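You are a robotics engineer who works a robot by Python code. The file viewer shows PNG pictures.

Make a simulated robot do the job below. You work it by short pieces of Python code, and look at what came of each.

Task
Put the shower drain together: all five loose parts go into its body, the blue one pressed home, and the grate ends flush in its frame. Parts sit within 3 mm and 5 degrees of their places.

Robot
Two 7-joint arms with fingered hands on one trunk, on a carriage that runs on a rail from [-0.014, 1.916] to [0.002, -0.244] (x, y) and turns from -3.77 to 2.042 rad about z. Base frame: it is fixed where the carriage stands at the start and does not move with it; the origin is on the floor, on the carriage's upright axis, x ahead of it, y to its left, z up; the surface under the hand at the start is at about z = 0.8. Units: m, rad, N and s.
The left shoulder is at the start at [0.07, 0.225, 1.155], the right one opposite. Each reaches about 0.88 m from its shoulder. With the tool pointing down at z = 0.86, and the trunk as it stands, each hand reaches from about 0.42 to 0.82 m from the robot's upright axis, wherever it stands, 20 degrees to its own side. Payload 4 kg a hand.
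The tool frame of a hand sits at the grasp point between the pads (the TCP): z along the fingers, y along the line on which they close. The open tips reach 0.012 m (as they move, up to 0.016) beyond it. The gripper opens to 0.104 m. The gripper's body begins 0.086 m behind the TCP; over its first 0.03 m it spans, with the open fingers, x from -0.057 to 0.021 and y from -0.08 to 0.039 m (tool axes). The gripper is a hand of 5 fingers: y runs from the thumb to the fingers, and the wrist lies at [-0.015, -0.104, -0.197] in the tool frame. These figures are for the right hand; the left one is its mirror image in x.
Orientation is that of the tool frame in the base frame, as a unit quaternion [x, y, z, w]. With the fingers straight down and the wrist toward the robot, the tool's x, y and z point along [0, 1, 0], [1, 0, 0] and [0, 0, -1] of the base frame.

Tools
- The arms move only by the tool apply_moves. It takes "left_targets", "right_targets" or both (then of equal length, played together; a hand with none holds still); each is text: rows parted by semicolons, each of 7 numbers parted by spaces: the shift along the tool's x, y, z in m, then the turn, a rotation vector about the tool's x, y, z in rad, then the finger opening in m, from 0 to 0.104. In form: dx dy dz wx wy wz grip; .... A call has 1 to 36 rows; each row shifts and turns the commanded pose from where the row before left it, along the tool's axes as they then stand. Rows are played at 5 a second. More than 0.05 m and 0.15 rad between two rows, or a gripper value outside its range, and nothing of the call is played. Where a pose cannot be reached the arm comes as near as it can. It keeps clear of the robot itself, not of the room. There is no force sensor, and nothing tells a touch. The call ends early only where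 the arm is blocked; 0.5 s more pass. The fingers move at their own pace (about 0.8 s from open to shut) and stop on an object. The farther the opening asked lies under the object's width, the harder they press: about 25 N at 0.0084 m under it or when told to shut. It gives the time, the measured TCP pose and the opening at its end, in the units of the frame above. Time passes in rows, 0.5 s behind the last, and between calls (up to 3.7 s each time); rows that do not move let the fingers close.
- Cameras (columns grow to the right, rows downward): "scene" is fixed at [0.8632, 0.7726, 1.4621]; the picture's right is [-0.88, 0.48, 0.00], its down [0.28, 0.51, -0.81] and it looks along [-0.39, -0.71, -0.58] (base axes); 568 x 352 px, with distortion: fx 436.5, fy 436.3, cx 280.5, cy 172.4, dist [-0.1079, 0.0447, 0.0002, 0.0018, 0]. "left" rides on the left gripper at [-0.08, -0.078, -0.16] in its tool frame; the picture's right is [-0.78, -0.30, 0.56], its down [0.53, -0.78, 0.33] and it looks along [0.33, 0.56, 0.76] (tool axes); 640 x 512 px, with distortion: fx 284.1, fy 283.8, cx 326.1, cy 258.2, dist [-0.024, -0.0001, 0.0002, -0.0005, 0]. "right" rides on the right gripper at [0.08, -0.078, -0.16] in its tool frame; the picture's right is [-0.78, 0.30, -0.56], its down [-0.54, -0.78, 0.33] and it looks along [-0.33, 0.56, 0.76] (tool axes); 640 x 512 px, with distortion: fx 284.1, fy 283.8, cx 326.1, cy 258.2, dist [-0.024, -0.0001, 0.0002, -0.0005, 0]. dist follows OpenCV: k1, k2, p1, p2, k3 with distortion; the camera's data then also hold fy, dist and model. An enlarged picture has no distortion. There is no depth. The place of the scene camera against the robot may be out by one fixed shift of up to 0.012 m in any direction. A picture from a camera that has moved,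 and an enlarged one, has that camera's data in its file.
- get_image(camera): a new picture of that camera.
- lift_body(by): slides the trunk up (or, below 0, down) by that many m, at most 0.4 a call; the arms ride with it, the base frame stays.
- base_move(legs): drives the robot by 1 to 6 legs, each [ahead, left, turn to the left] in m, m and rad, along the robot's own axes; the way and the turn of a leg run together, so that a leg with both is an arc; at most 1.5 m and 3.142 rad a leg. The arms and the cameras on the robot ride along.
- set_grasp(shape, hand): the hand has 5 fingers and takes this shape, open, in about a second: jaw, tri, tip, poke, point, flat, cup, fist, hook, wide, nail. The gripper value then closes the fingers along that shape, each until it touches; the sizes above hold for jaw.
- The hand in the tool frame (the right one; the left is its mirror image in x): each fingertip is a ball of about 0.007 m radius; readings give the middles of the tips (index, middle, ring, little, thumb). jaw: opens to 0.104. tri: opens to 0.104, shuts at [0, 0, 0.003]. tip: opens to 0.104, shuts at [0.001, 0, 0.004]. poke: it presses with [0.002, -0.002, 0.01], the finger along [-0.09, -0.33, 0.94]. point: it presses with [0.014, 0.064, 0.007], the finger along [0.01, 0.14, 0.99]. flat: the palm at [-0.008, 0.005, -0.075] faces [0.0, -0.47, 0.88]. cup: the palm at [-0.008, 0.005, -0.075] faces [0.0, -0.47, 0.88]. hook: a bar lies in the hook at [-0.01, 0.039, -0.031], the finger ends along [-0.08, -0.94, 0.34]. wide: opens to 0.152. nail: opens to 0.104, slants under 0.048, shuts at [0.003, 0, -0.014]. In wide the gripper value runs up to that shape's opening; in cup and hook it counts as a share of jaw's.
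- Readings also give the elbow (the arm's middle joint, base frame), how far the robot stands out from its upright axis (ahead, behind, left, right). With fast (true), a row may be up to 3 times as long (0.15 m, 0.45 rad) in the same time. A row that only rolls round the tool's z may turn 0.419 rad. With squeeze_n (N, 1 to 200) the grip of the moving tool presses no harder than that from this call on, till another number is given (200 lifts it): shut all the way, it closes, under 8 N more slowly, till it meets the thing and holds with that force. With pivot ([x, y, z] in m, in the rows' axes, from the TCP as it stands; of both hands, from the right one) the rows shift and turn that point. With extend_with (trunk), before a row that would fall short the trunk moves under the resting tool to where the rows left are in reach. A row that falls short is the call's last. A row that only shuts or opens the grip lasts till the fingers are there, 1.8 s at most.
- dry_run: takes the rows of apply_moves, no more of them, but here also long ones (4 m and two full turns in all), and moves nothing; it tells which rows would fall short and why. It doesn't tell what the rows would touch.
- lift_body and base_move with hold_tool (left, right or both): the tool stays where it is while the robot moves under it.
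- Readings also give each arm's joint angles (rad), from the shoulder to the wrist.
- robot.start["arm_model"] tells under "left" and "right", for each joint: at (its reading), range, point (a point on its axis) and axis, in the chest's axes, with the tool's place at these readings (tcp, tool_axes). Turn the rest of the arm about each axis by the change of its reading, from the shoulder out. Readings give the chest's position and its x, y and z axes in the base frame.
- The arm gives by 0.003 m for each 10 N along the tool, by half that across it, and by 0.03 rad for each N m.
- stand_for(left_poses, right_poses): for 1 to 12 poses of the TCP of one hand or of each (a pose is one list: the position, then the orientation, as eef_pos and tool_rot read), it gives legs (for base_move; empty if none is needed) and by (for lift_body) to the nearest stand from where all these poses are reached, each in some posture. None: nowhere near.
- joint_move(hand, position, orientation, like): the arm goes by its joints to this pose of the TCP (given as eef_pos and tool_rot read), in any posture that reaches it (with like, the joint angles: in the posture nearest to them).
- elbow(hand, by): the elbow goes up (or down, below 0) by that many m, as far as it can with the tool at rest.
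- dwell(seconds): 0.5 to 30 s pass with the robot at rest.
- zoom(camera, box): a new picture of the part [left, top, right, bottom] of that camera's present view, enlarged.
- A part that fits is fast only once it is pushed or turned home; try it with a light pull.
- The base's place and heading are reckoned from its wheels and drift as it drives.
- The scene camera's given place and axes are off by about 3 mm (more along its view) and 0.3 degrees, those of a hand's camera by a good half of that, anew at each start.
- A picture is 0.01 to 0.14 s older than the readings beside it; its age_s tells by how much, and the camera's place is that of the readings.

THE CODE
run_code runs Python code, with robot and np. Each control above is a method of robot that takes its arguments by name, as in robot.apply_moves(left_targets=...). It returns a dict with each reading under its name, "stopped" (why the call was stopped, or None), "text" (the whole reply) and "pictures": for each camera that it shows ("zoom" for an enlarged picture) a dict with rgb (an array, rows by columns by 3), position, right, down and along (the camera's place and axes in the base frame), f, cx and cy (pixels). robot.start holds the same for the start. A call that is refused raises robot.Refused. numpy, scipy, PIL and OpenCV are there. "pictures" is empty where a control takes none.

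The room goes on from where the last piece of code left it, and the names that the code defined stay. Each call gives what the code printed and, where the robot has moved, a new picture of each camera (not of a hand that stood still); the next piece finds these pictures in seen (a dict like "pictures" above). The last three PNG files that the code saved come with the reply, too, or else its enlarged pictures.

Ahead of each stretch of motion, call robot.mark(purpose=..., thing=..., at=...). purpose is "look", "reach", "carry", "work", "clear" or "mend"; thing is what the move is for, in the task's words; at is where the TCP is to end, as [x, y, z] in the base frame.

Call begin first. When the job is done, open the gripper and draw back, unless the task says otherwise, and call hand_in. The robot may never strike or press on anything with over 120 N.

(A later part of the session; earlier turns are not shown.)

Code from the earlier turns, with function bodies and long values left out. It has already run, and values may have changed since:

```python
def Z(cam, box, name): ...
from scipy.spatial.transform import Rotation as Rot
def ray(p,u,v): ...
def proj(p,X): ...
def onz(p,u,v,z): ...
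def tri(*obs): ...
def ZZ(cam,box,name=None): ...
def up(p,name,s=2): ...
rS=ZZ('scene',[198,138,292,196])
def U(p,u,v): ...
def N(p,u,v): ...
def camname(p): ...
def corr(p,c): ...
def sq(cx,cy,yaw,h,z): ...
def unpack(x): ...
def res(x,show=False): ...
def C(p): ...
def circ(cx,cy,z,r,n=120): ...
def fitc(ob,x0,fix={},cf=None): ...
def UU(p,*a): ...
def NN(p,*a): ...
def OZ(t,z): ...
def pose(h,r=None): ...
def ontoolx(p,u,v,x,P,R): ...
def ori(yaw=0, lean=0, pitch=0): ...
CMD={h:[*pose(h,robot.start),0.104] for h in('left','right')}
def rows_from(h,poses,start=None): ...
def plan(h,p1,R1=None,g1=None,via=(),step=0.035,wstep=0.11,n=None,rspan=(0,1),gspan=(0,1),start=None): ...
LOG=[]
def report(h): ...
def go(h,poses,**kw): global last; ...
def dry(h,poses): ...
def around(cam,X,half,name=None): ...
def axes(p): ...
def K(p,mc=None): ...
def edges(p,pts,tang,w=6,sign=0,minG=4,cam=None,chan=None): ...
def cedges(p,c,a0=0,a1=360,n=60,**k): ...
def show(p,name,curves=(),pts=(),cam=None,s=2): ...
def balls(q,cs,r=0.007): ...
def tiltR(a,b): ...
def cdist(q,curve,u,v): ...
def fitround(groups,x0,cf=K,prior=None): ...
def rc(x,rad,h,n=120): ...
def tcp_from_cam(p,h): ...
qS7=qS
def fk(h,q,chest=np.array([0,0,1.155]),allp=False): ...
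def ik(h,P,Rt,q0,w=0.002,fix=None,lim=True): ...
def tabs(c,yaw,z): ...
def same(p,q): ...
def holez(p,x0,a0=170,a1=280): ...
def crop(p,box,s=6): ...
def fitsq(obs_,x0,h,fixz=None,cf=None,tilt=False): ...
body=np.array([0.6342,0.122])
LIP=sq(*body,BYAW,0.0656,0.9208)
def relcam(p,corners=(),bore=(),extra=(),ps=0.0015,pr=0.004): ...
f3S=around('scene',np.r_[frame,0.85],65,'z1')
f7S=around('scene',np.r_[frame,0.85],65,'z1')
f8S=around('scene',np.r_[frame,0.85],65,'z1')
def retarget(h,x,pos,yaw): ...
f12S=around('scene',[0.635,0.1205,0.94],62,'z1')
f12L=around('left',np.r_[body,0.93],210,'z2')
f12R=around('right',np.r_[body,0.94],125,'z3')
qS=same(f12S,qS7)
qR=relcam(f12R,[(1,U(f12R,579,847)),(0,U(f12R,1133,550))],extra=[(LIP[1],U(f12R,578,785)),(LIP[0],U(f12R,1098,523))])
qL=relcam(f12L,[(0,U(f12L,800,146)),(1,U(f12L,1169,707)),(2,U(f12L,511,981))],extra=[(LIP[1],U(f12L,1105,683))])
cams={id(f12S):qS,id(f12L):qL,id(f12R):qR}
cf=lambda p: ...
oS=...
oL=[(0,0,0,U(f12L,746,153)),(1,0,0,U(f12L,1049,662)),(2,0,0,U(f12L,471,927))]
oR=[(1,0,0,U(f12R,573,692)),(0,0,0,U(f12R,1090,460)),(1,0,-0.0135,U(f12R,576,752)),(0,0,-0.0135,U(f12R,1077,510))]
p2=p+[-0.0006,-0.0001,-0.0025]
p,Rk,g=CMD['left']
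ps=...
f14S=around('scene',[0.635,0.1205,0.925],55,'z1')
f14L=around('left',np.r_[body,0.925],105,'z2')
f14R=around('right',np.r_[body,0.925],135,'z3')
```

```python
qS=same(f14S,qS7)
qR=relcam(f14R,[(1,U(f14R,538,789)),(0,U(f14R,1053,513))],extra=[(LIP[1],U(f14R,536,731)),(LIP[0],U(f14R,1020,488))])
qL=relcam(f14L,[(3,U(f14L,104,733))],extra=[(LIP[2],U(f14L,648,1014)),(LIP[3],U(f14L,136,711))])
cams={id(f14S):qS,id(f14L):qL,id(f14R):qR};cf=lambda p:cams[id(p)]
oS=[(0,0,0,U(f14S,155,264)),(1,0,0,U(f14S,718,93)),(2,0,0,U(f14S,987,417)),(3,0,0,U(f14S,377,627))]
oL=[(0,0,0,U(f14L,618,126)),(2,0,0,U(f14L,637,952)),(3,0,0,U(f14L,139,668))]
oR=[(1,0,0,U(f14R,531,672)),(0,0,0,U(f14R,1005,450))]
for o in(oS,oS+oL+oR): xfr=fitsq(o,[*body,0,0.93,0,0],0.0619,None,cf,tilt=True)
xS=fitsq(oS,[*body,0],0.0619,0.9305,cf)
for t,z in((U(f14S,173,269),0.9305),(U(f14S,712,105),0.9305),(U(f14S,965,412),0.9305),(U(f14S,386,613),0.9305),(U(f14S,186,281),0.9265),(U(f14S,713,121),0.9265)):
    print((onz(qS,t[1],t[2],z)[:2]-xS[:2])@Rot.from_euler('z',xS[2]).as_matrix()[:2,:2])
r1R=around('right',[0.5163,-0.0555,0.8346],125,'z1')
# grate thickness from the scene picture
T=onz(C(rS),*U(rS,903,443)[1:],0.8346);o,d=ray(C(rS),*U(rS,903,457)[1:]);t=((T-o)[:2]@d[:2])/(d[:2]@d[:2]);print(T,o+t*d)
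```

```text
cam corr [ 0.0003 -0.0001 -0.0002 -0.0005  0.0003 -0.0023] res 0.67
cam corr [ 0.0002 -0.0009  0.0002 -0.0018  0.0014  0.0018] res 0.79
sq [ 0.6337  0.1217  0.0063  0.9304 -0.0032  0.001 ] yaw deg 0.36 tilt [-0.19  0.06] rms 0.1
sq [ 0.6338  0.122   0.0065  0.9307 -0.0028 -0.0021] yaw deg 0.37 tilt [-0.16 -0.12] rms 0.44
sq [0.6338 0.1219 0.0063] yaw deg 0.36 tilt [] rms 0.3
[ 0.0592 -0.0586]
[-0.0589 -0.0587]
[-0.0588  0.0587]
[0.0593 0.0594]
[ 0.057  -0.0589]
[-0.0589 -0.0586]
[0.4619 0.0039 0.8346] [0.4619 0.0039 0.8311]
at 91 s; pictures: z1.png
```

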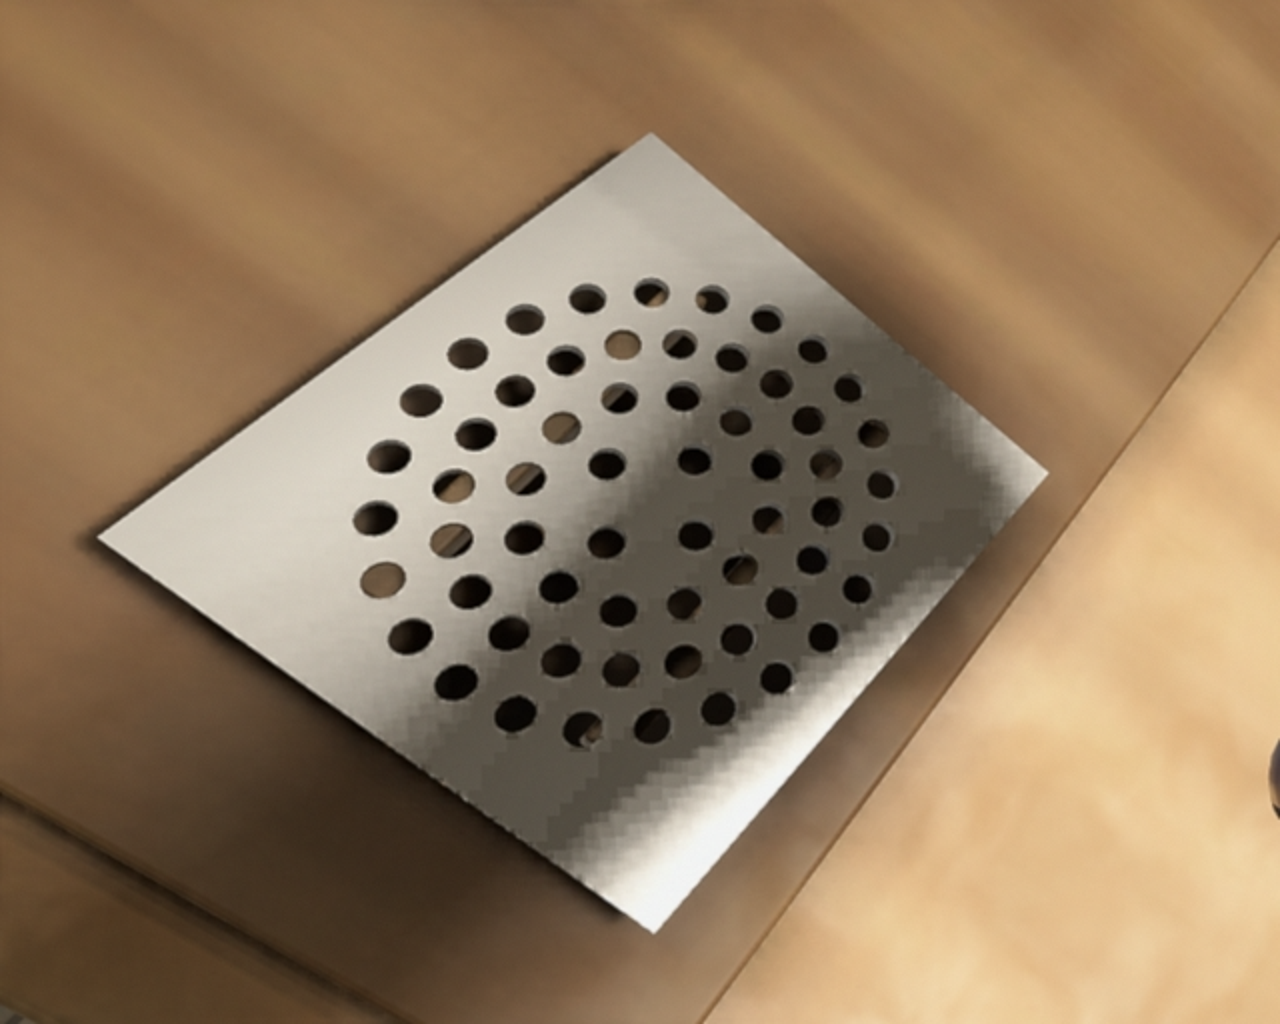

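```python
xg=fitsq([(3,0,0,U(r1R,651,132)),(0,0,0,U(r1R,1049,473)),(1,0,0,U(r1R,654,934)),(2,0,0,U(r1R,96,537))],[0.516,-0.055,-0.04,0.834],0.0572,None,K)
grate=np.array([0.5160,-0.0555]);Rq=ori(-2.4,0,-1.0)
pq=np.r_[grate,0]+0.004*Rq[:,0];pq[2]=0.829
robot.mark(purpose='reach',thing='grate',at=[float(v) for v in pq])
last=robot.set_grasp(shape='wide',hand='right');CMD['right'][2]=0.152
ps=plan('right',pq,Rq,0.13,via=[np.r_[pq[:2],0.95],np.r_[pq[:2],0.90]],step=0.026,rspan=(0,0.7),gspan=(0,0.6))
dry('right',ps+[(pq+[0,0,0.14],Rq,0.13),(np.r_[body+[0,0.004],0.97],ori(0.4,-12,-1),0.13),(np.r_[body+[0,0.004],0.93],ori(0.4,-12,-1),0.13)])
go('right',ps);print(last['right_fingertips'])
r2R=around('right',np.r_[grate,0.8346],210,'z1')
r2S=around('scene',np.r_[grate,0.845],52,'z2')
```

```text
sq [ 0.5162 -0.0549 -0.0437  0.8354] yaw deg -2.51 tilt [] rms 0.06
every row is in reach
right fingertips at the last pose, as now bent (base frame): [[0.716, 0.136, 0.944], [0.711, 0.118, 0.945], [0.714, 0.102, 0.952], [0.704, 0.087, 0.97], [0.552, 0.128, 0.943]]
t 94.1 stopped None n 11 chest [0.0005, -0.0008, 1.1569]
right pos [ 0.5158 -0.0516  0.8297] err mm [-0.4 -0.1  0.7] rot err [-0.001   0.0019  0.0023] w 0.1303 tips [[0.005, 0.0718, -0.0045], [-0.011, 0.0719, -0.0042], [0.0001, -0.0726, -0.0057]] elbow [0.3624, -0.3758, 1.0698]
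[[0.005, 0.0718, -0.0045], [-0.011, 0.0719, -0.0042], [-0.0268, 0.0733, -0.0081], [-0.0439, 0.0685, -0.0284], [0.0001, -0.0726, -0.0057]]
at 94 s; pictures: scene, right, z1.png, z2.png
```

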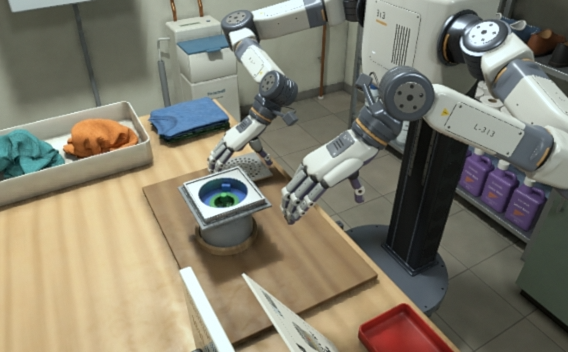

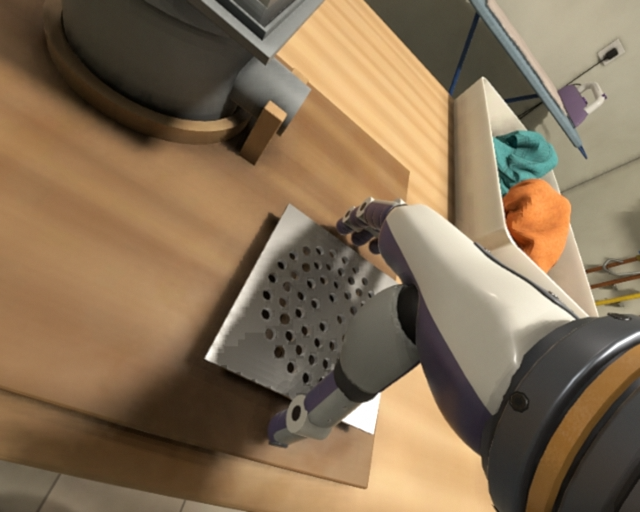

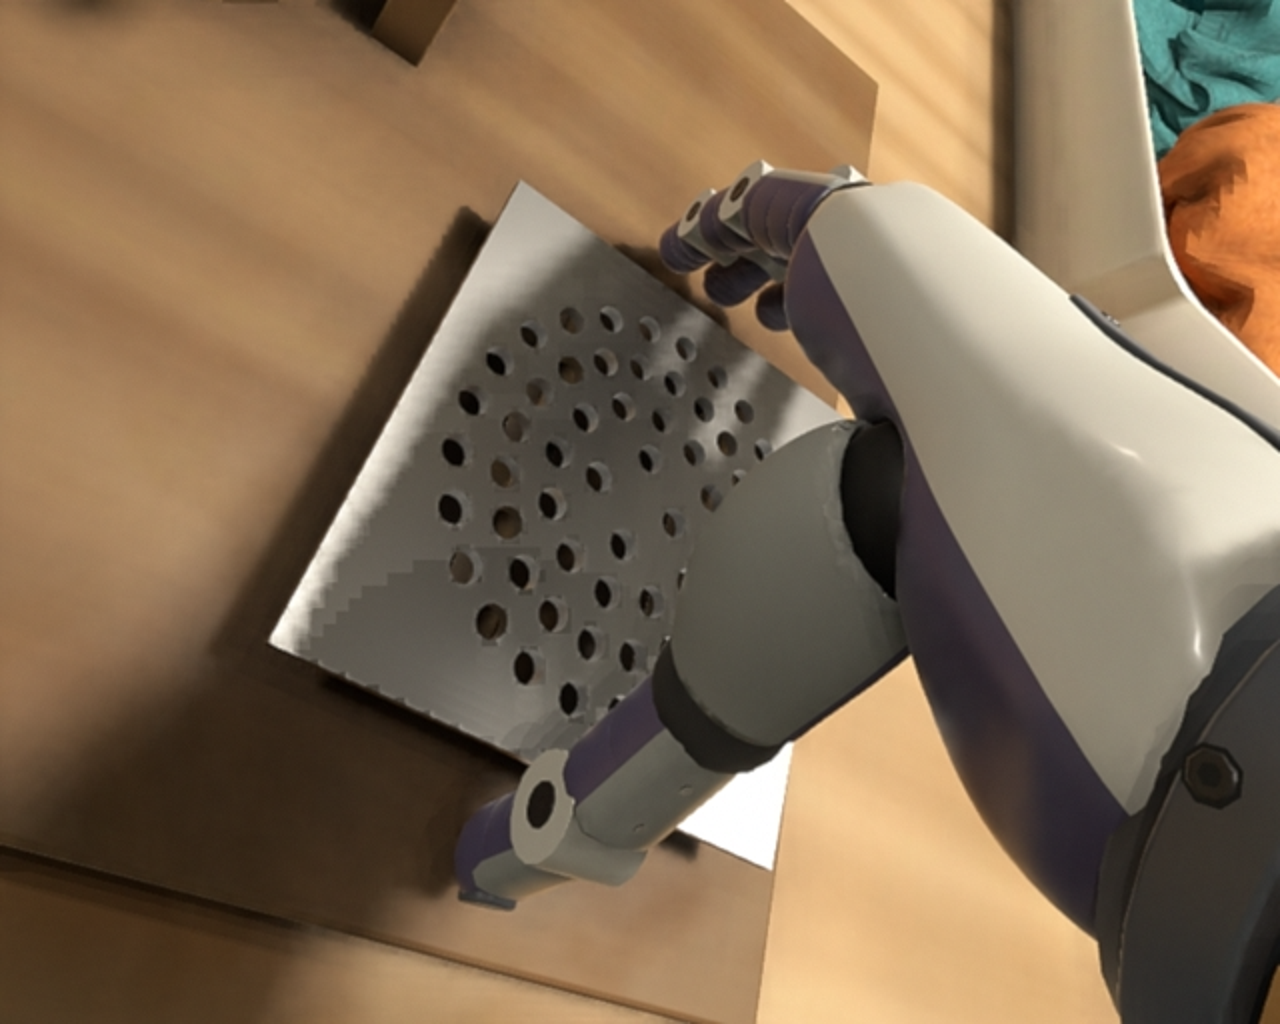

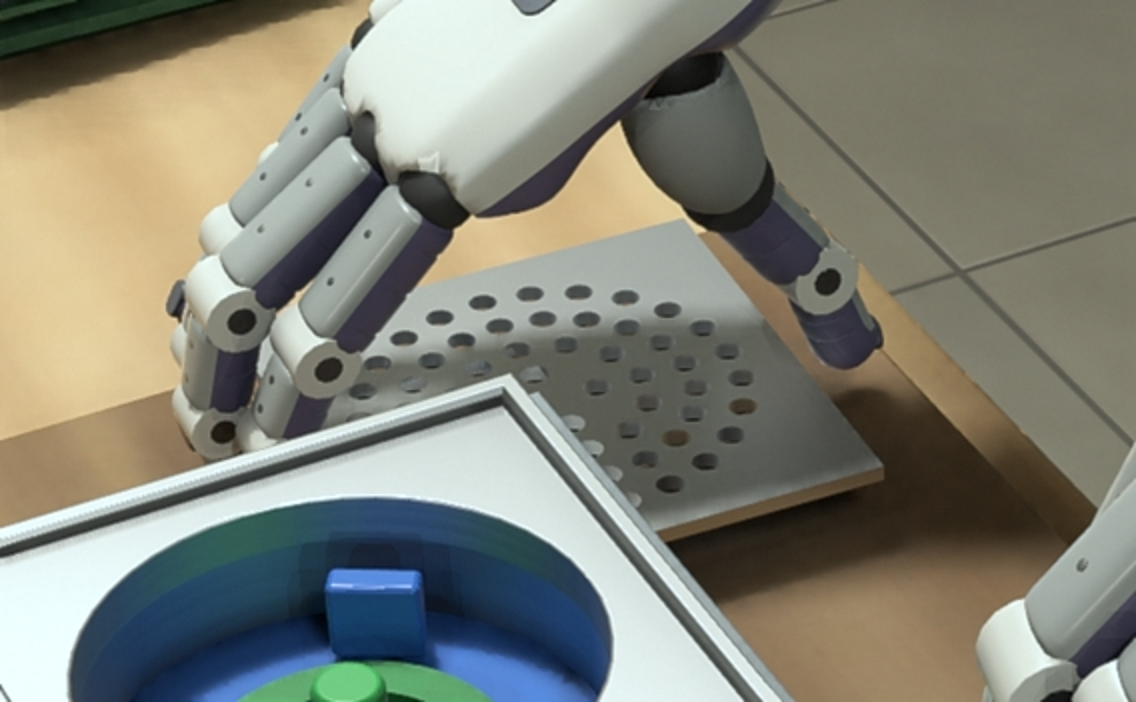

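```python
xg=fitsq([(3,0,0,U(r2R,520,180)),(1,0,0,U(r2R,772,870)),(2,0,0,U(r2R,268,641))],[0.516,-0.055,-0.04,0.834],0.0572,None,K)
print(tcp_from_cam(r2R,'right'))
P,R=pose('right');tips=np.array(last['right_fingertips'])@R.T+P;print(tips)
qs=K(r2S);print('thumb from scene',onz(qs,*U(r2S,845,333)[1:],tips[4,2]))
print(tri((qs,*U(r2S,843,333)[1:]),(K(r2R),*U(r2R,503,853)[1:])))
```

```text
sq [ 0.5164 -0.0559 -0.0437  0.8347] yaw deg -2.5 tilt [] rms 0.25
[ 0.5179 -0.0517  0.8283]
[[ 0.5877 -0.0494  0.8353]
 [ 0.5871 -0.0654  0.835 ]
 [ 0.5878 -0.0813  0.839 ]
 [ 0.5821 -0.0981  0.8592]
 [ 0.4432 -0.0486  0.8343]]
thumb from scene [ 0.4446 -0.048   0.8343]
(array([ 0.4444, -0.0495,  0.8333]), [0.0, 0.0])
at 94 s; pictures: none, as the robot has not moved
```

```python
pq=CMD['right'][0]+[0,0,-0.0008]
go('right',[(pq,Rq,0.126),(pq,Rq,0.0),(pq,Rq,0.0)],squeeze_n=200);print(last['right_fingertips'])
r3R=around('right',np.r_[grate,0.8346],210,'z1')
r3S=around('scene',np.r_[grate,0.845],52,'z2')
```

```text
t 95.9 stopped None n 3 chest [0.0003, -0.0009, 1.157]
right pos [ 0.5142 -0.0516  0.8291] err mm [-2.  -0.1  0.9] rot err [0.0004 0.0033 0.0023] w 0.1113 tips [[0.0056, 0.0646, -0.0002], [-0.011, 0.0618, 0.0031], [-0.0002, -0.0623, 0.0001]] elbow [0.3624, -0.3758, 1.0698]
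[[0.0056, 0.0646, -0.0002], [-0.011, 0.0618, 0.0031], [-0.0283, 0.0611, -0.0003], [-0.0435, 0.0542, -0.0186], [-0.0002, -0.0623, 0.0001]]
at 96 s; pictures: scene, right, z1.png, z2.png
```

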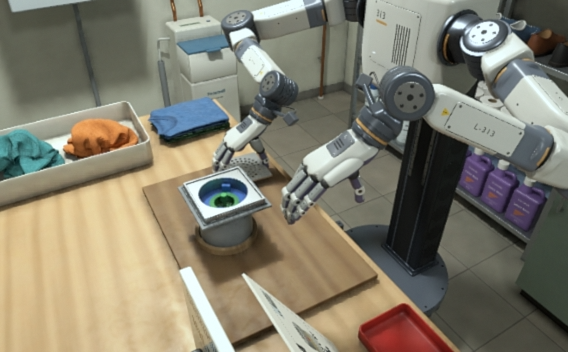

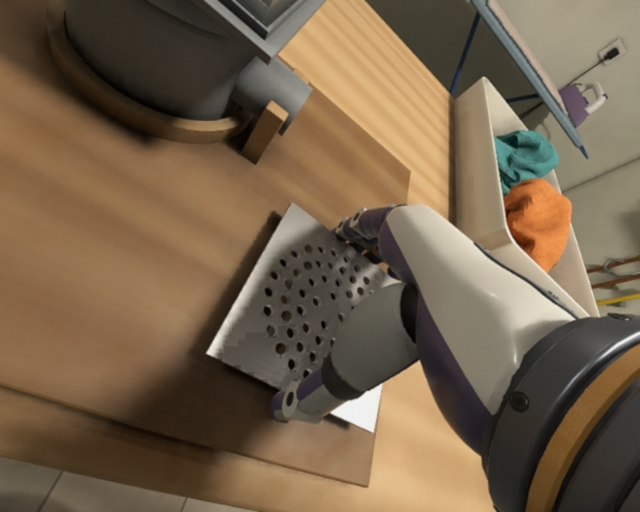

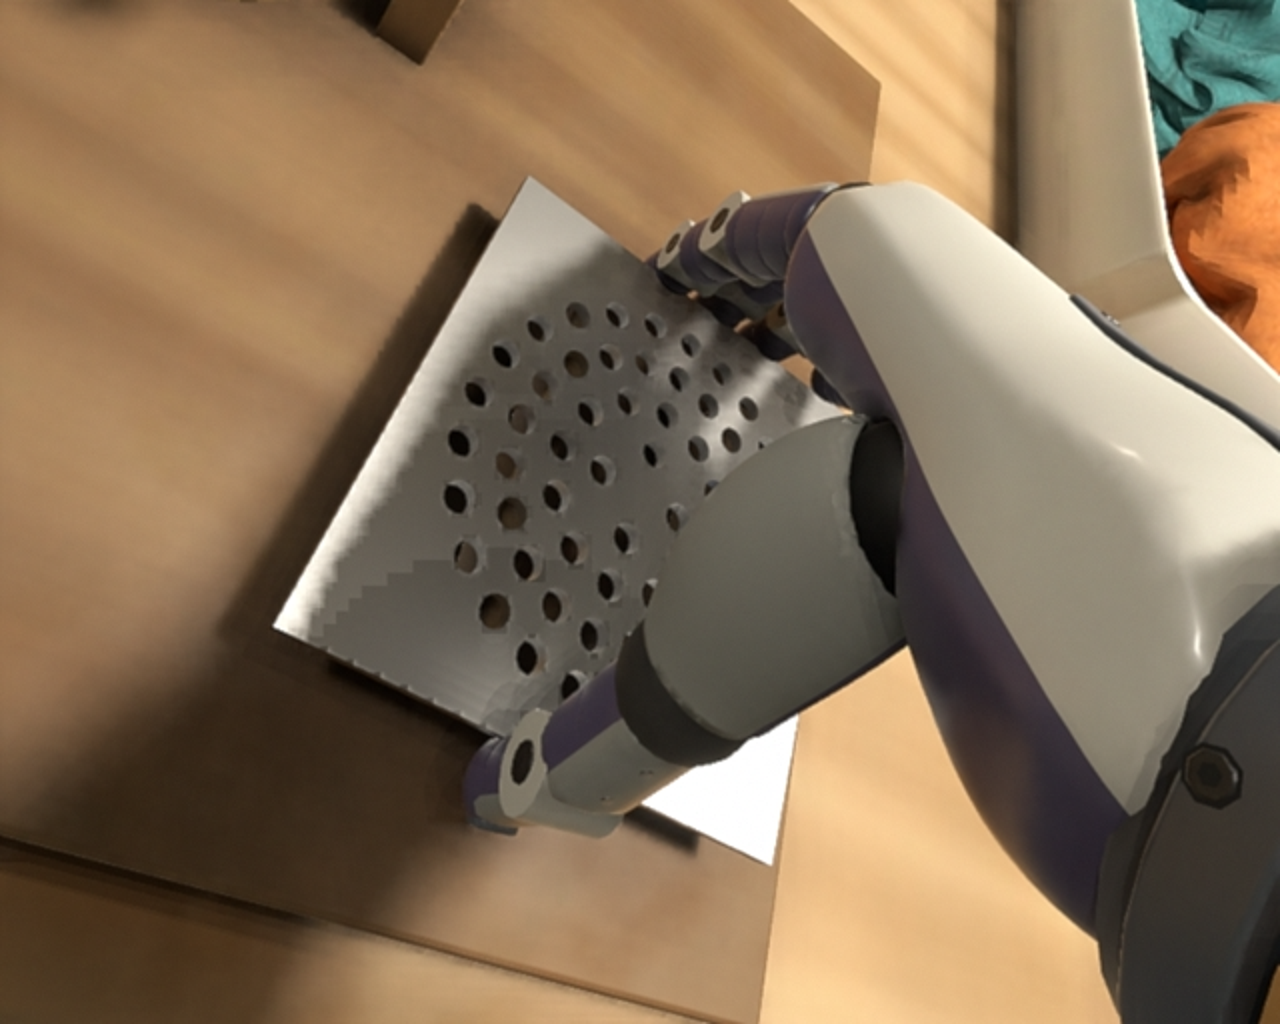

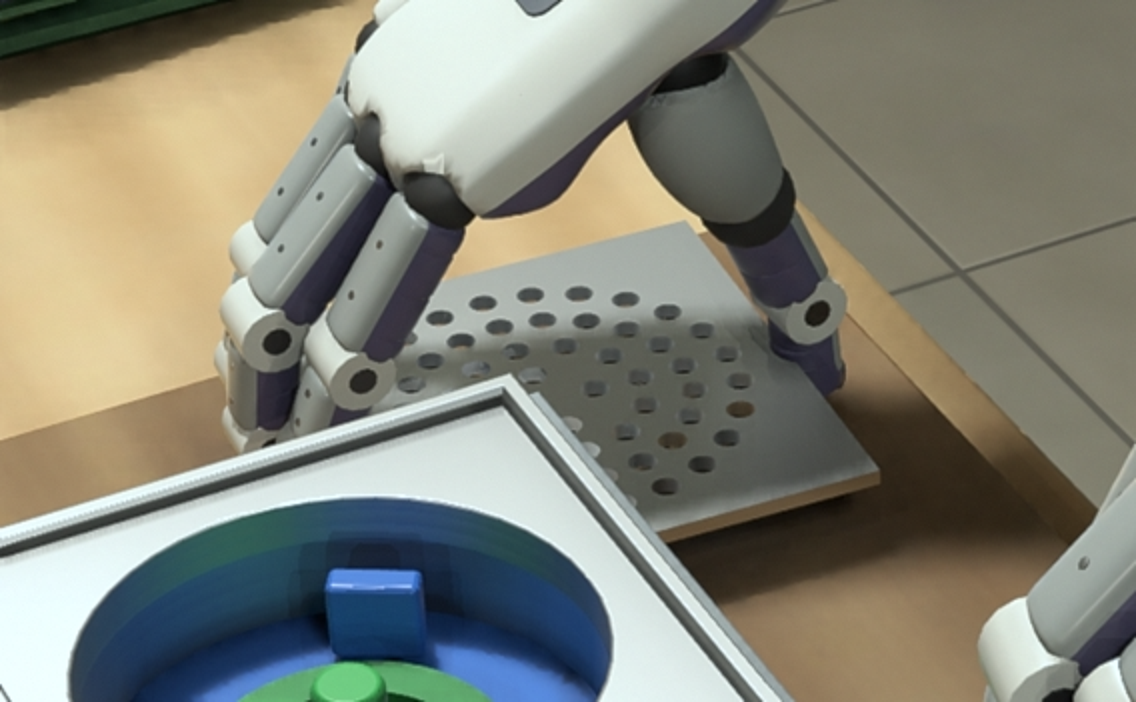

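```python
robot.mark(purpose='carry',thing='grate',at=[0.634,0.126,0.94])
go('right',plan('right',pq+[0,0,0.015],n=5));print(last['right_fingertips'])
r4R=around('right',np.r_[grate,0.85],210,'z1')
r4S=around('scene',np.r_[grate,0.845],52,'z2')
```

```text
t 97.4 stopped None n 5 chest [-0.0025, -0.0001, 1.1545]
right pos [ 0.5147 -0.0506  0.8533] err mm [-1.5  0.9 10.1] rot err [0.0049 0.0131 0.0023] w 0.038 tips [[0.0044, 0.0294, 0.0031], [-0.0111, 0.0224, 0.0016], [-0.0002, -0.0217, 0.0028]] elbow [0.3644, -0.3817, 1.0837]
[[0.0044, 0.0294, 0.0031], [-0.0111, 0.0224, 0.0016], [-0.0269, 0.0485, 0.0005], [-0.0428, 0.0346, -0.0117], [-0.0002, -0.0217, 0.0028]]
at 97 s; pictures: scene, right, z1.png, z2.png
```

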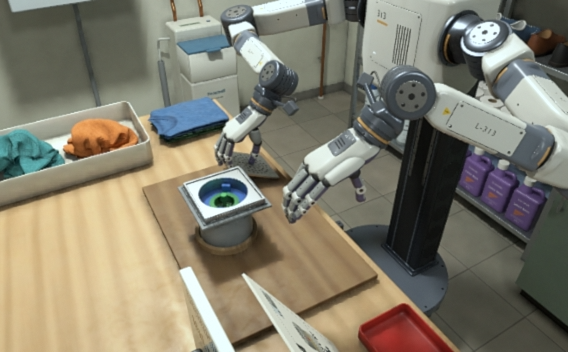

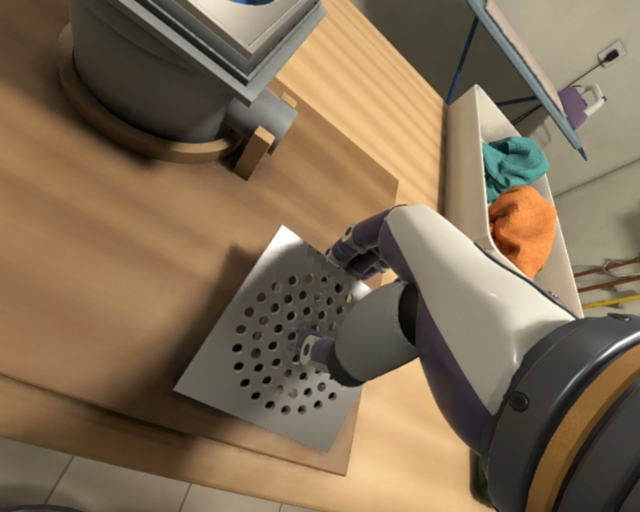

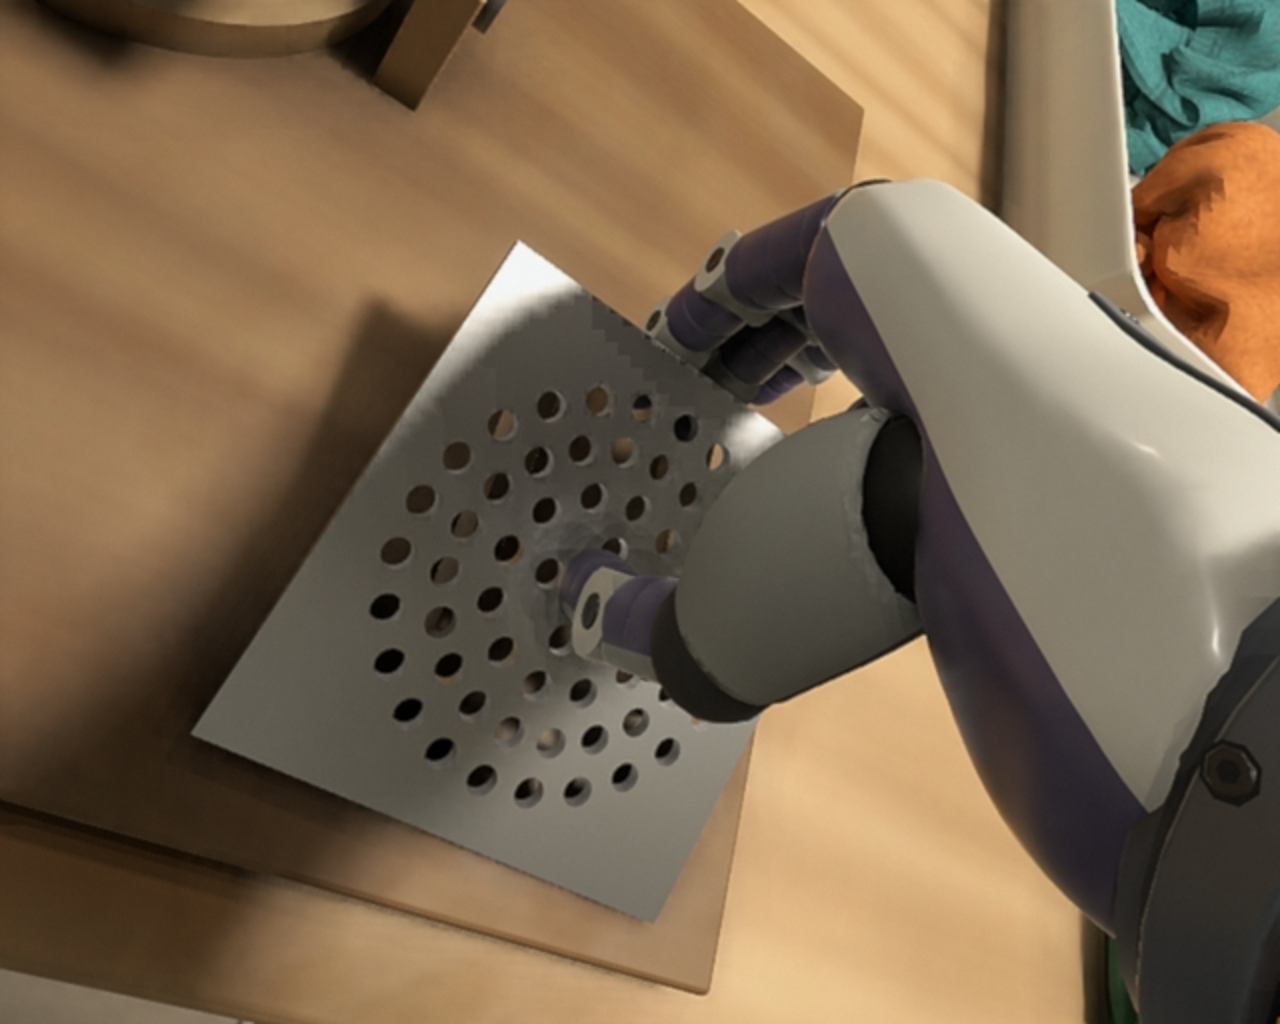

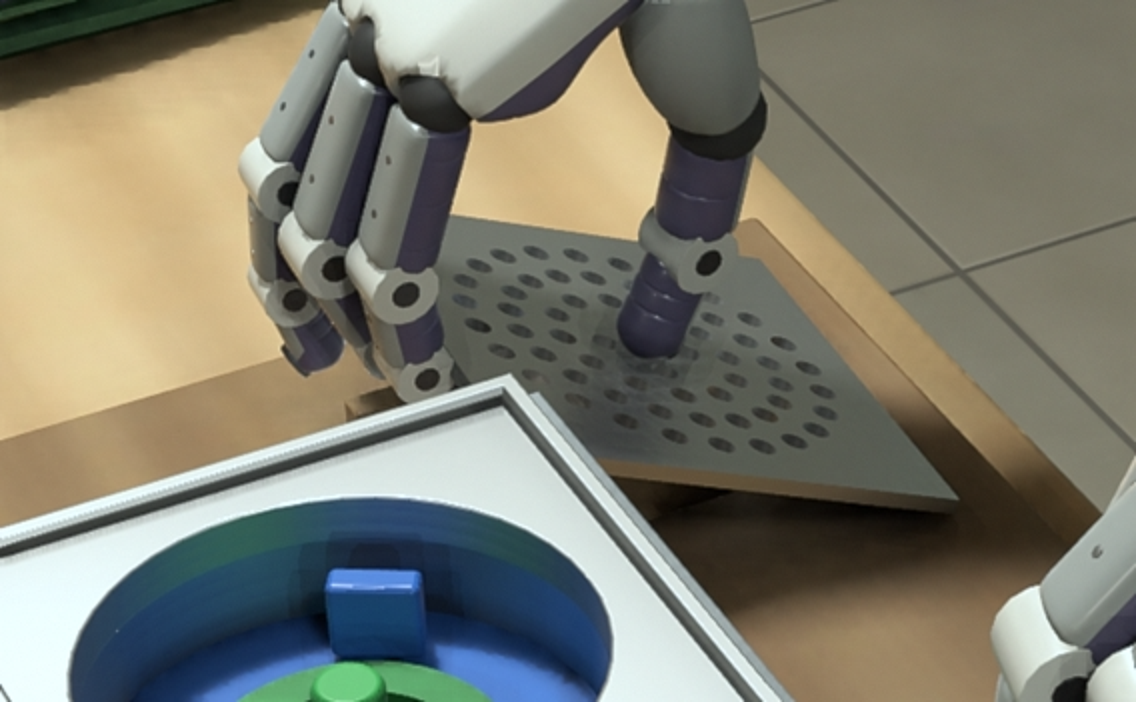

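```python
xg=fitsq([(3,0,0,U(r4R,518,240)),(1,0,0,U(r4R,654,922)),(2,0,0,U(r4R,191,734)),(2,0,0,U(r4S,958,499))],[0.49,-0.055,-0.04,0.845,0,-0.3],0.0572,None,K,tilt=True)
cs=sq(0,0,xg[2],0.0572,0)@tiltR(xg[4],xg[5]).T+[xg[0],xg[1],xg[3]];print(cs)
P,R=pose('right');print(np.array(last['right_fingertips'])@R.T+P)
print('mat corner',onz(K(r4R),*U(r4R,707,990)[1:],0.815),'batten end',onz(K(r4S),*U(r4S,346,405)[1:],0.831))
def slant(h,r,pin,xoff):
    P,R=pose(h,r);t=np.array(r[h+'_fingertips'][4]);c=R.T@(pin-P);print('IP',c,'tip',t,'slant in tool',np.degrees(np.arctan2(c[1]-t[1],t[2]-c[2])).round(1))
def findlog(t): return min(LOG,key=lambda r:abs(r['time_s']-t))
for h,t,p,uv,xo in(('right',95.9,r3S,(818,313),0.009),('right',94.1,r2S,(828,283),0.009),('left',69.0,f3S,(852,366),0.009),('left',76.9,f7S,(853,376),0.009),('left',78.4,f8S,(853,328),0.009),('left',86.3,f12S,(823,251),0.009)):
    r=findlog(t);P,R=pose(h,r);c=ontoolx(K(p),*U(p,*uv)[1:],xo,P,R);slant(h,r,R@c+P,xo)
a=around('left',[0.49,-0.055,0.84],70,'z1')
```

```text
sq [ 0.4929 -0.0541 -0.0472  0.8448 -0.0093 -0.4512] yaw deg -2.7 tilt [ -0.53 -25.85] rms 0.46
[[ 0.5418 -0.1138  0.869 ]
 [ 0.4389 -0.1087  0.8192]
 [ 0.444   0.0056  0.8205]
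 [ 0.5469  0.0004  0.8704]]
[[ 0.5443 -0.0474  0.8503]
 [ 0.5366 -0.0626  0.8517]
 [ 0.5621 -0.0794  0.8529]
 [ 0.5475 -0.0948  0.865 ]
 [ 0.493  -0.0499  0.8504]]
mat corner [ 0.4292 -0.1312  0.815 ] batten end [ 0.5572 -0.0811  0.831 ]
IP [ 0.009  -0.0589 -0.0197] tip [-0.0002 -0.0623  0.0001] slant in tool 9.6
IP [ 0.009  -0.063  -0.0269] tip [ 0.0001 -0.0726 -0.0057] slant in tool 24.3
IP [ 0.009  -0.063  -0.0264] tip [-0.0003 -0.0681 -0.003 ] slant in tool 12.2
IP [ 0.009  -0.0634 -0.0239] tip [-0.0005 -0.0681 -0.0039] slant in tool 13.2
IP [ 0.009  -0.0625 -0.0245] tip [-0.0002 -0.0693 -0.0032] slant in tool 17.6
IP [ 0.009  -0.0636 -0.0254] tip [-0.0001 -0.0694 -0.0033] slant in tool 14.7
at 97 s; pictures: z1.png
```

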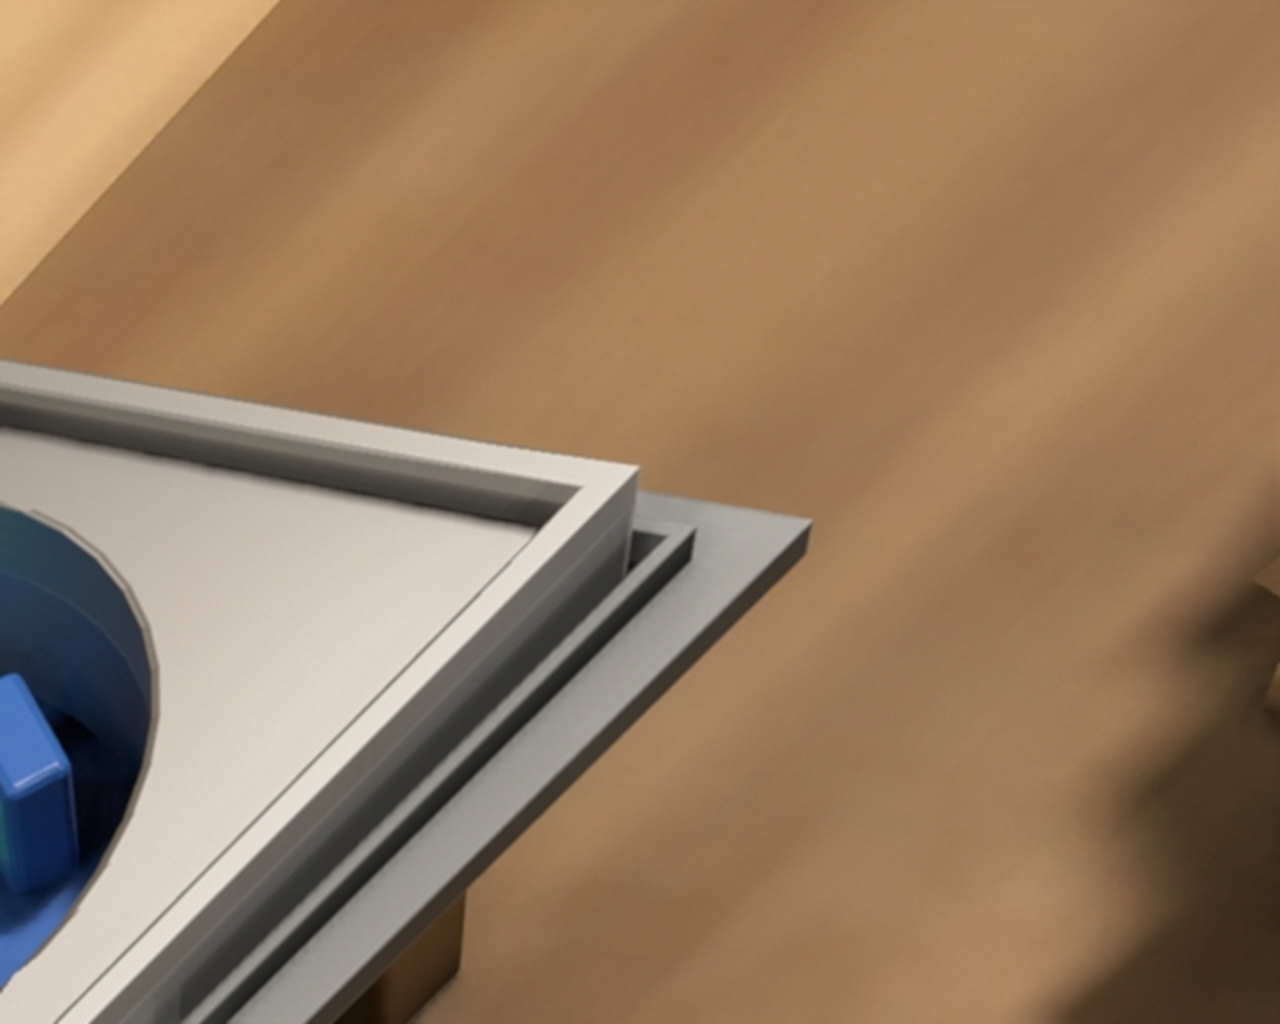

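```python
robot.mark(purpose='mend',thing='grate',at=[0.519,-0.0515,0.851])
y0=CMD['right'][0][1]
ps=[(np.array([0.5155,y0,0.848]),Rq,0.040),(np.array([0.515,y0,0.852]),Rq,0.043)]
ps+=plan('right',[0.519,y0,0.847],ori(-2.4,0,6),0.05,start=ps[-1],n=5)
ps+=plan('right',[0.519,y0,0.851],ori(-2.4,0,6),0.076,start=ps[-1],n=5)
go('right',ps);print(last['right_fingertips'])
r5R=around('right',np.r_[0.497,-0.055,0.835],210,'z1')
r5S=around('scene',np.r_[grate,0.845],52,'z2')
```

```text
t 100.2 stopped None n 12 chest [0.0009, -0.0002, 1.1556]
right pos [ 0.518  -0.0527  0.8518] err mm [-1.  -1.2  0.8] rot err [ 0.0021  0.0042 -0.0007] w 0.077 tips [[0.0059, 0.0443, 0.0041], [-0.0102, 0.0451, 0.0042], [0.0004, -0.0456, 0.0036]] elbow [0.3664, -0.3773, 1.0859]
[[0.0059, 0.0443, 0.0041], [-0.0102, 0.0451, 0.0042], [-0.0278, 0.0467, -0.0001], [-0.0419, 0.0463, -0.0145], [0.0004, -0.0456, 0.0036]]
at 100 s; pictures: scene, right, z1.png, z2.png
```

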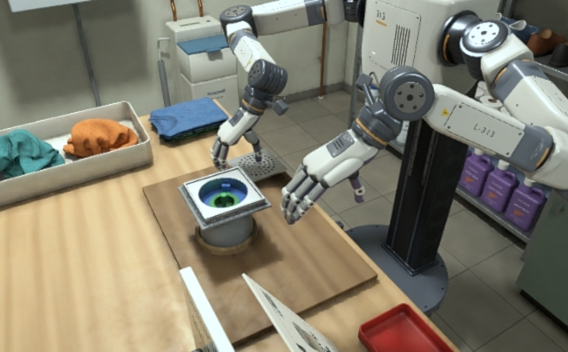

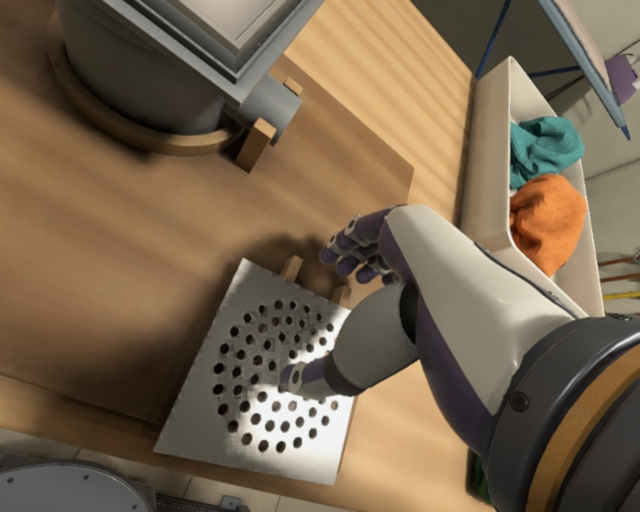

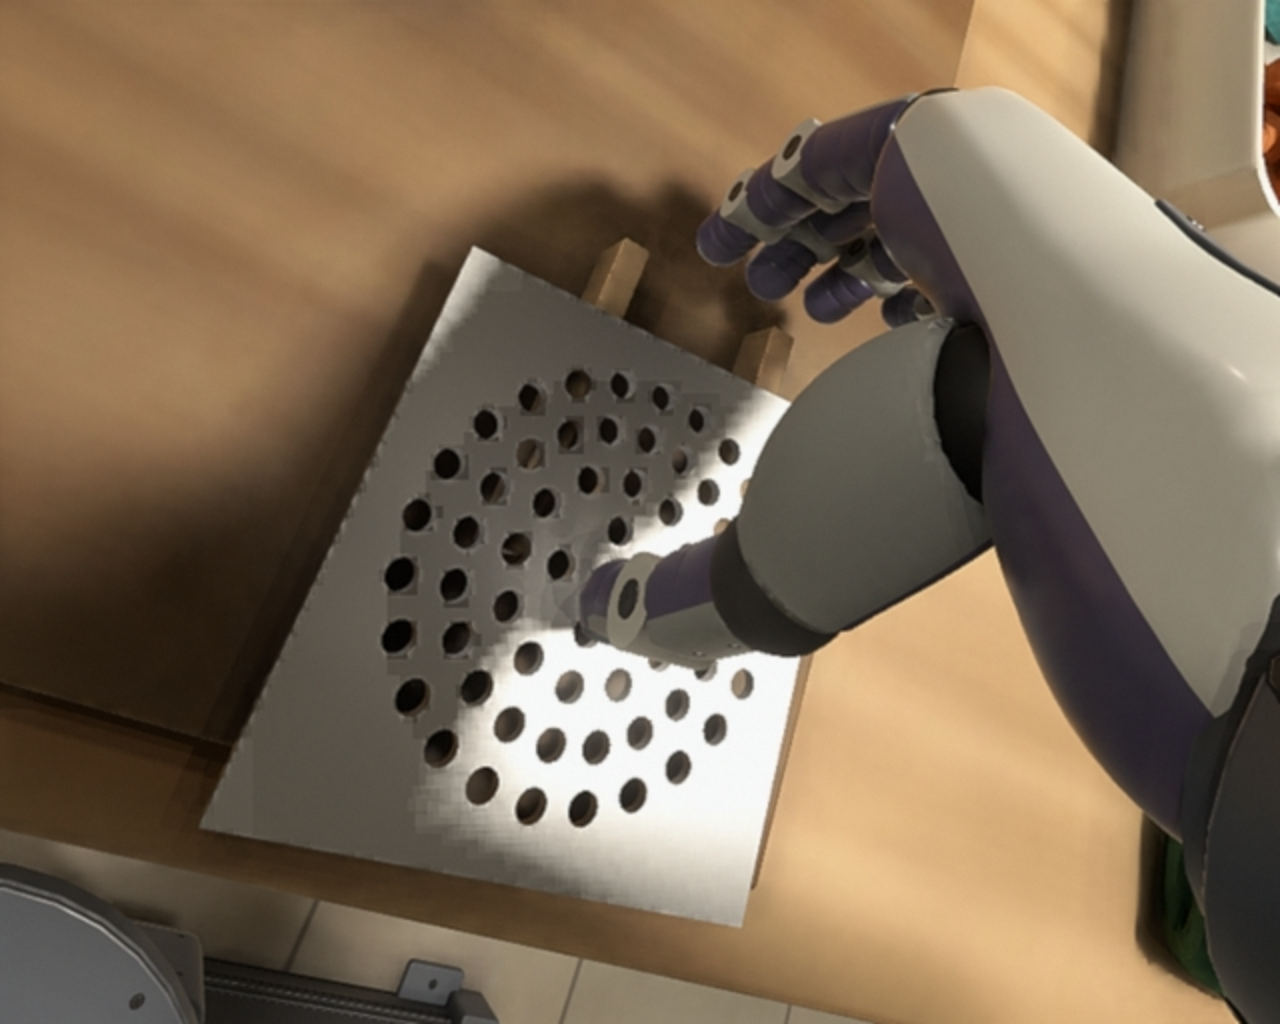

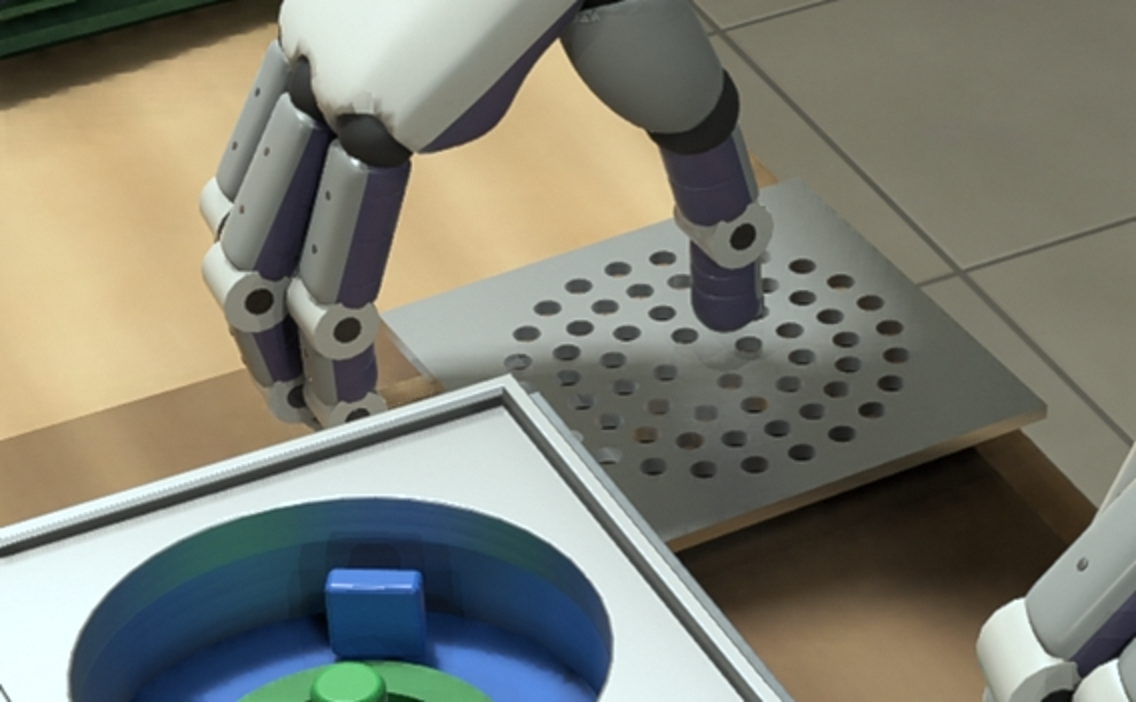

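```python
xg=fitsq([(3,0,0,U(r5R,473,246)),(1,0,0,U(r5R,742,927)),(2,0,0,U(r5R,199,828)),(2,0,0,U(r5S,1046,405)),(1,0,0,U(r5S,798,177)),(0,0,0,U(r5S,381,315))],[0.49,-0.055,-0.04,0.835,0,0],0.0572,None,K,tilt=True)
cs=sq(0,0,xg[2],0.0572,0)@tiltR(xg[4],xg[5]).T+[xg[0],xg[1],xg[3]];print(cs)
q=K(r5R)
for uv in((624,238),(647,250),(597,305),(622,317),(775,325),(793,336),(752,380)): print(onz(q,*U(r5R,*uv)[1:],0.831))
print('table edge',onz(q,*U(r5R,300,895)[1:],0.807),onz(q,*U(r5R,900,1020)[1:],0.807))
```

```text
sq [ 0.4774 -0.0539  0.0539  0.8345  0.0005  0.0049] yaw deg 3.09 tilt [0.03 0.28] rms 0.86
[[ 0.5376 -0.108   0.8342]
 [ 0.4234 -0.1141  0.8347]
 [ 0.4172  0.0001  0.8348]
 [ 0.5314  0.0063  0.8343]]
[ 0.5556 -0.0267  0.831 ]
[ 0.5561 -0.0338  0.831 ]
[ 0.5358 -0.0274  0.831 ]
[ 0.5362 -0.0347  0.831 ]
[ 0.5567 -0.0774  0.831 ]
[ 0.5567 -0.0841  0.831 ]
[ 0.5388 -0.0759  0.831 ]
table edge [ 0.4039 -0.0282  0.807 ] [ 0.407  -0.1958  0.807 ]
at 100 s; pictures: none, as the robot has not moved
```

```python
Rpsh=ori(0,0,-12);th=np.array([0.0004,-0.0456,0.0036])
T=lambda x,y,z:np.array([x,y,z])-Rpsh@th
robot.mark(purpose='mend',thing='grate',at=[float(v) for v in T(0.449,-0.055,0.8315)])
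p0=CMD['right'][0]
ps=plan('right',T(0.402,-0.0555,0.8315),Rpsh,0.076,via=[p0+[-0.02,0,0.02],T(0.398,-0.0555,0.865),T(0.40,-0.0555,0.85)],step=0.016,rspan=(0,0.75))
ps+=plan('right',T(0.449,-0.055,0.8315),Rpsh,0.076,start=ps[-1],n=8)
for q in ps: print((q[0]+q[1]@th).round(4),(q[0]+q[1]@[-0.01,0.045,0.004]).round(4))
dry('right',ps)
```

```text
[ 0.471  -0.0493  0.8537] [ 0.5607 -0.0633  0.845 ]
[ 0.4632 -0.0498  0.857 ] [ 0.5533 -0.0633  0.8521]
[ 0.4505 -0.0507  0.8598] [ 0.5408 -0.0635  0.8605]
[ 0.4372 -0.0519  0.8606] [ 0.5274 -0.064   0.8669]
[ 0.4237 -0.0532  0.8593] [ 0.5135 -0.0645  0.8712]
[ 0.4106 -0.0546  0.8546] [ 0.4995 -0.0651  0.8719]
[ 0.4018 -0.0554  0.844 ] [ 0.4905 -0.0658  0.8624]
[ 0.4017 -0.0555  0.8346] [ 0.4904 -0.0659  0.8531]
[ 0.402  -0.0555  0.8315] [ 0.4907 -0.0659  0.8499]
[ 0.404  -0.0555  0.8315] [ 0.4927 -0.0659  0.8499]
[ 0.4098 -0.0554  0.8315] [ 0.4985 -0.0658  0.8499]
[ 0.4177 -0.0553  0.8315] [ 0.5064 -0.0657  0.8499]
[ 0.4255 -0.0552  0.8315] [ 0.5142 -0.0656  0.8499]
[ 0.4333 -0.0552  0.8315] [ 0.522  -0.0656  0.8499]
[ 0.4412 -0.0551  0.8315] [ 0.5299 -0.0655  0.8499]
[ 0.447  -0.055   0.8315] [ 0.5357 -0.0654  0.8499]
[ 0.449  -0.055   0.8315] [ 0.5377 -0.0654  0.8499]
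every row is in reach
right fingertips at the last pose, as now bent (base frame): [[0.538, -0.049, 0.851], [0.538, -0.066, 0.851], [0.538, -0.083, 0.855], [0.536, -0.097, 0.869], [0.449, -0.055, 0.833]]
at 100 s; pictures: scene
```

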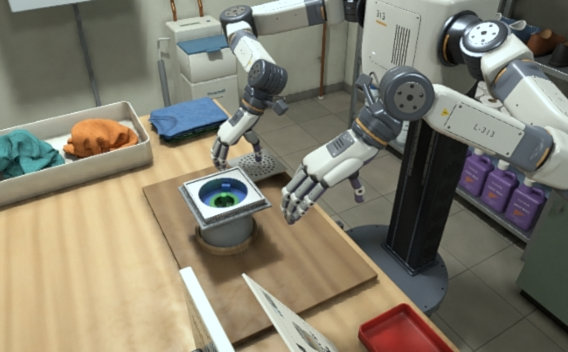

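```python
go('right',ps);print(last['right_fingertips'])
r6R=around('right',np.r_[0.514,-0.055,0.835],210,'z1')
r6S=around('scene',np.r_[grate,0.845],52,'z2')
```

```text
t 104.1 stopped None n 17 chest [0.0008, -0.0002, 1.1557]
right pos [ 0.4933 -0.0543  0.8451] err mm [0.4 1.1 0.6] rot err [-0.0058 -0.003   0.0008] w 0.0758 tips [[0.0059, 0.0443, 0.0041], [-0.0102, 0.0451, 0.0042], [0.0004, -0.0456, 0.0036]] elbow [0.3578, -0.3834, 1.0703]
[[0.0059, 0.0443, 0.0041], [-0.0102, 0.0451, 0.0042], [-0.0278, 0.0467, -0.0001], [-0.0419, 0.0463, -0.0145], [0.0004, -0.0456, 0.0036]]
at 104 s; pictures: scene, right, z1.png, z2.png
```

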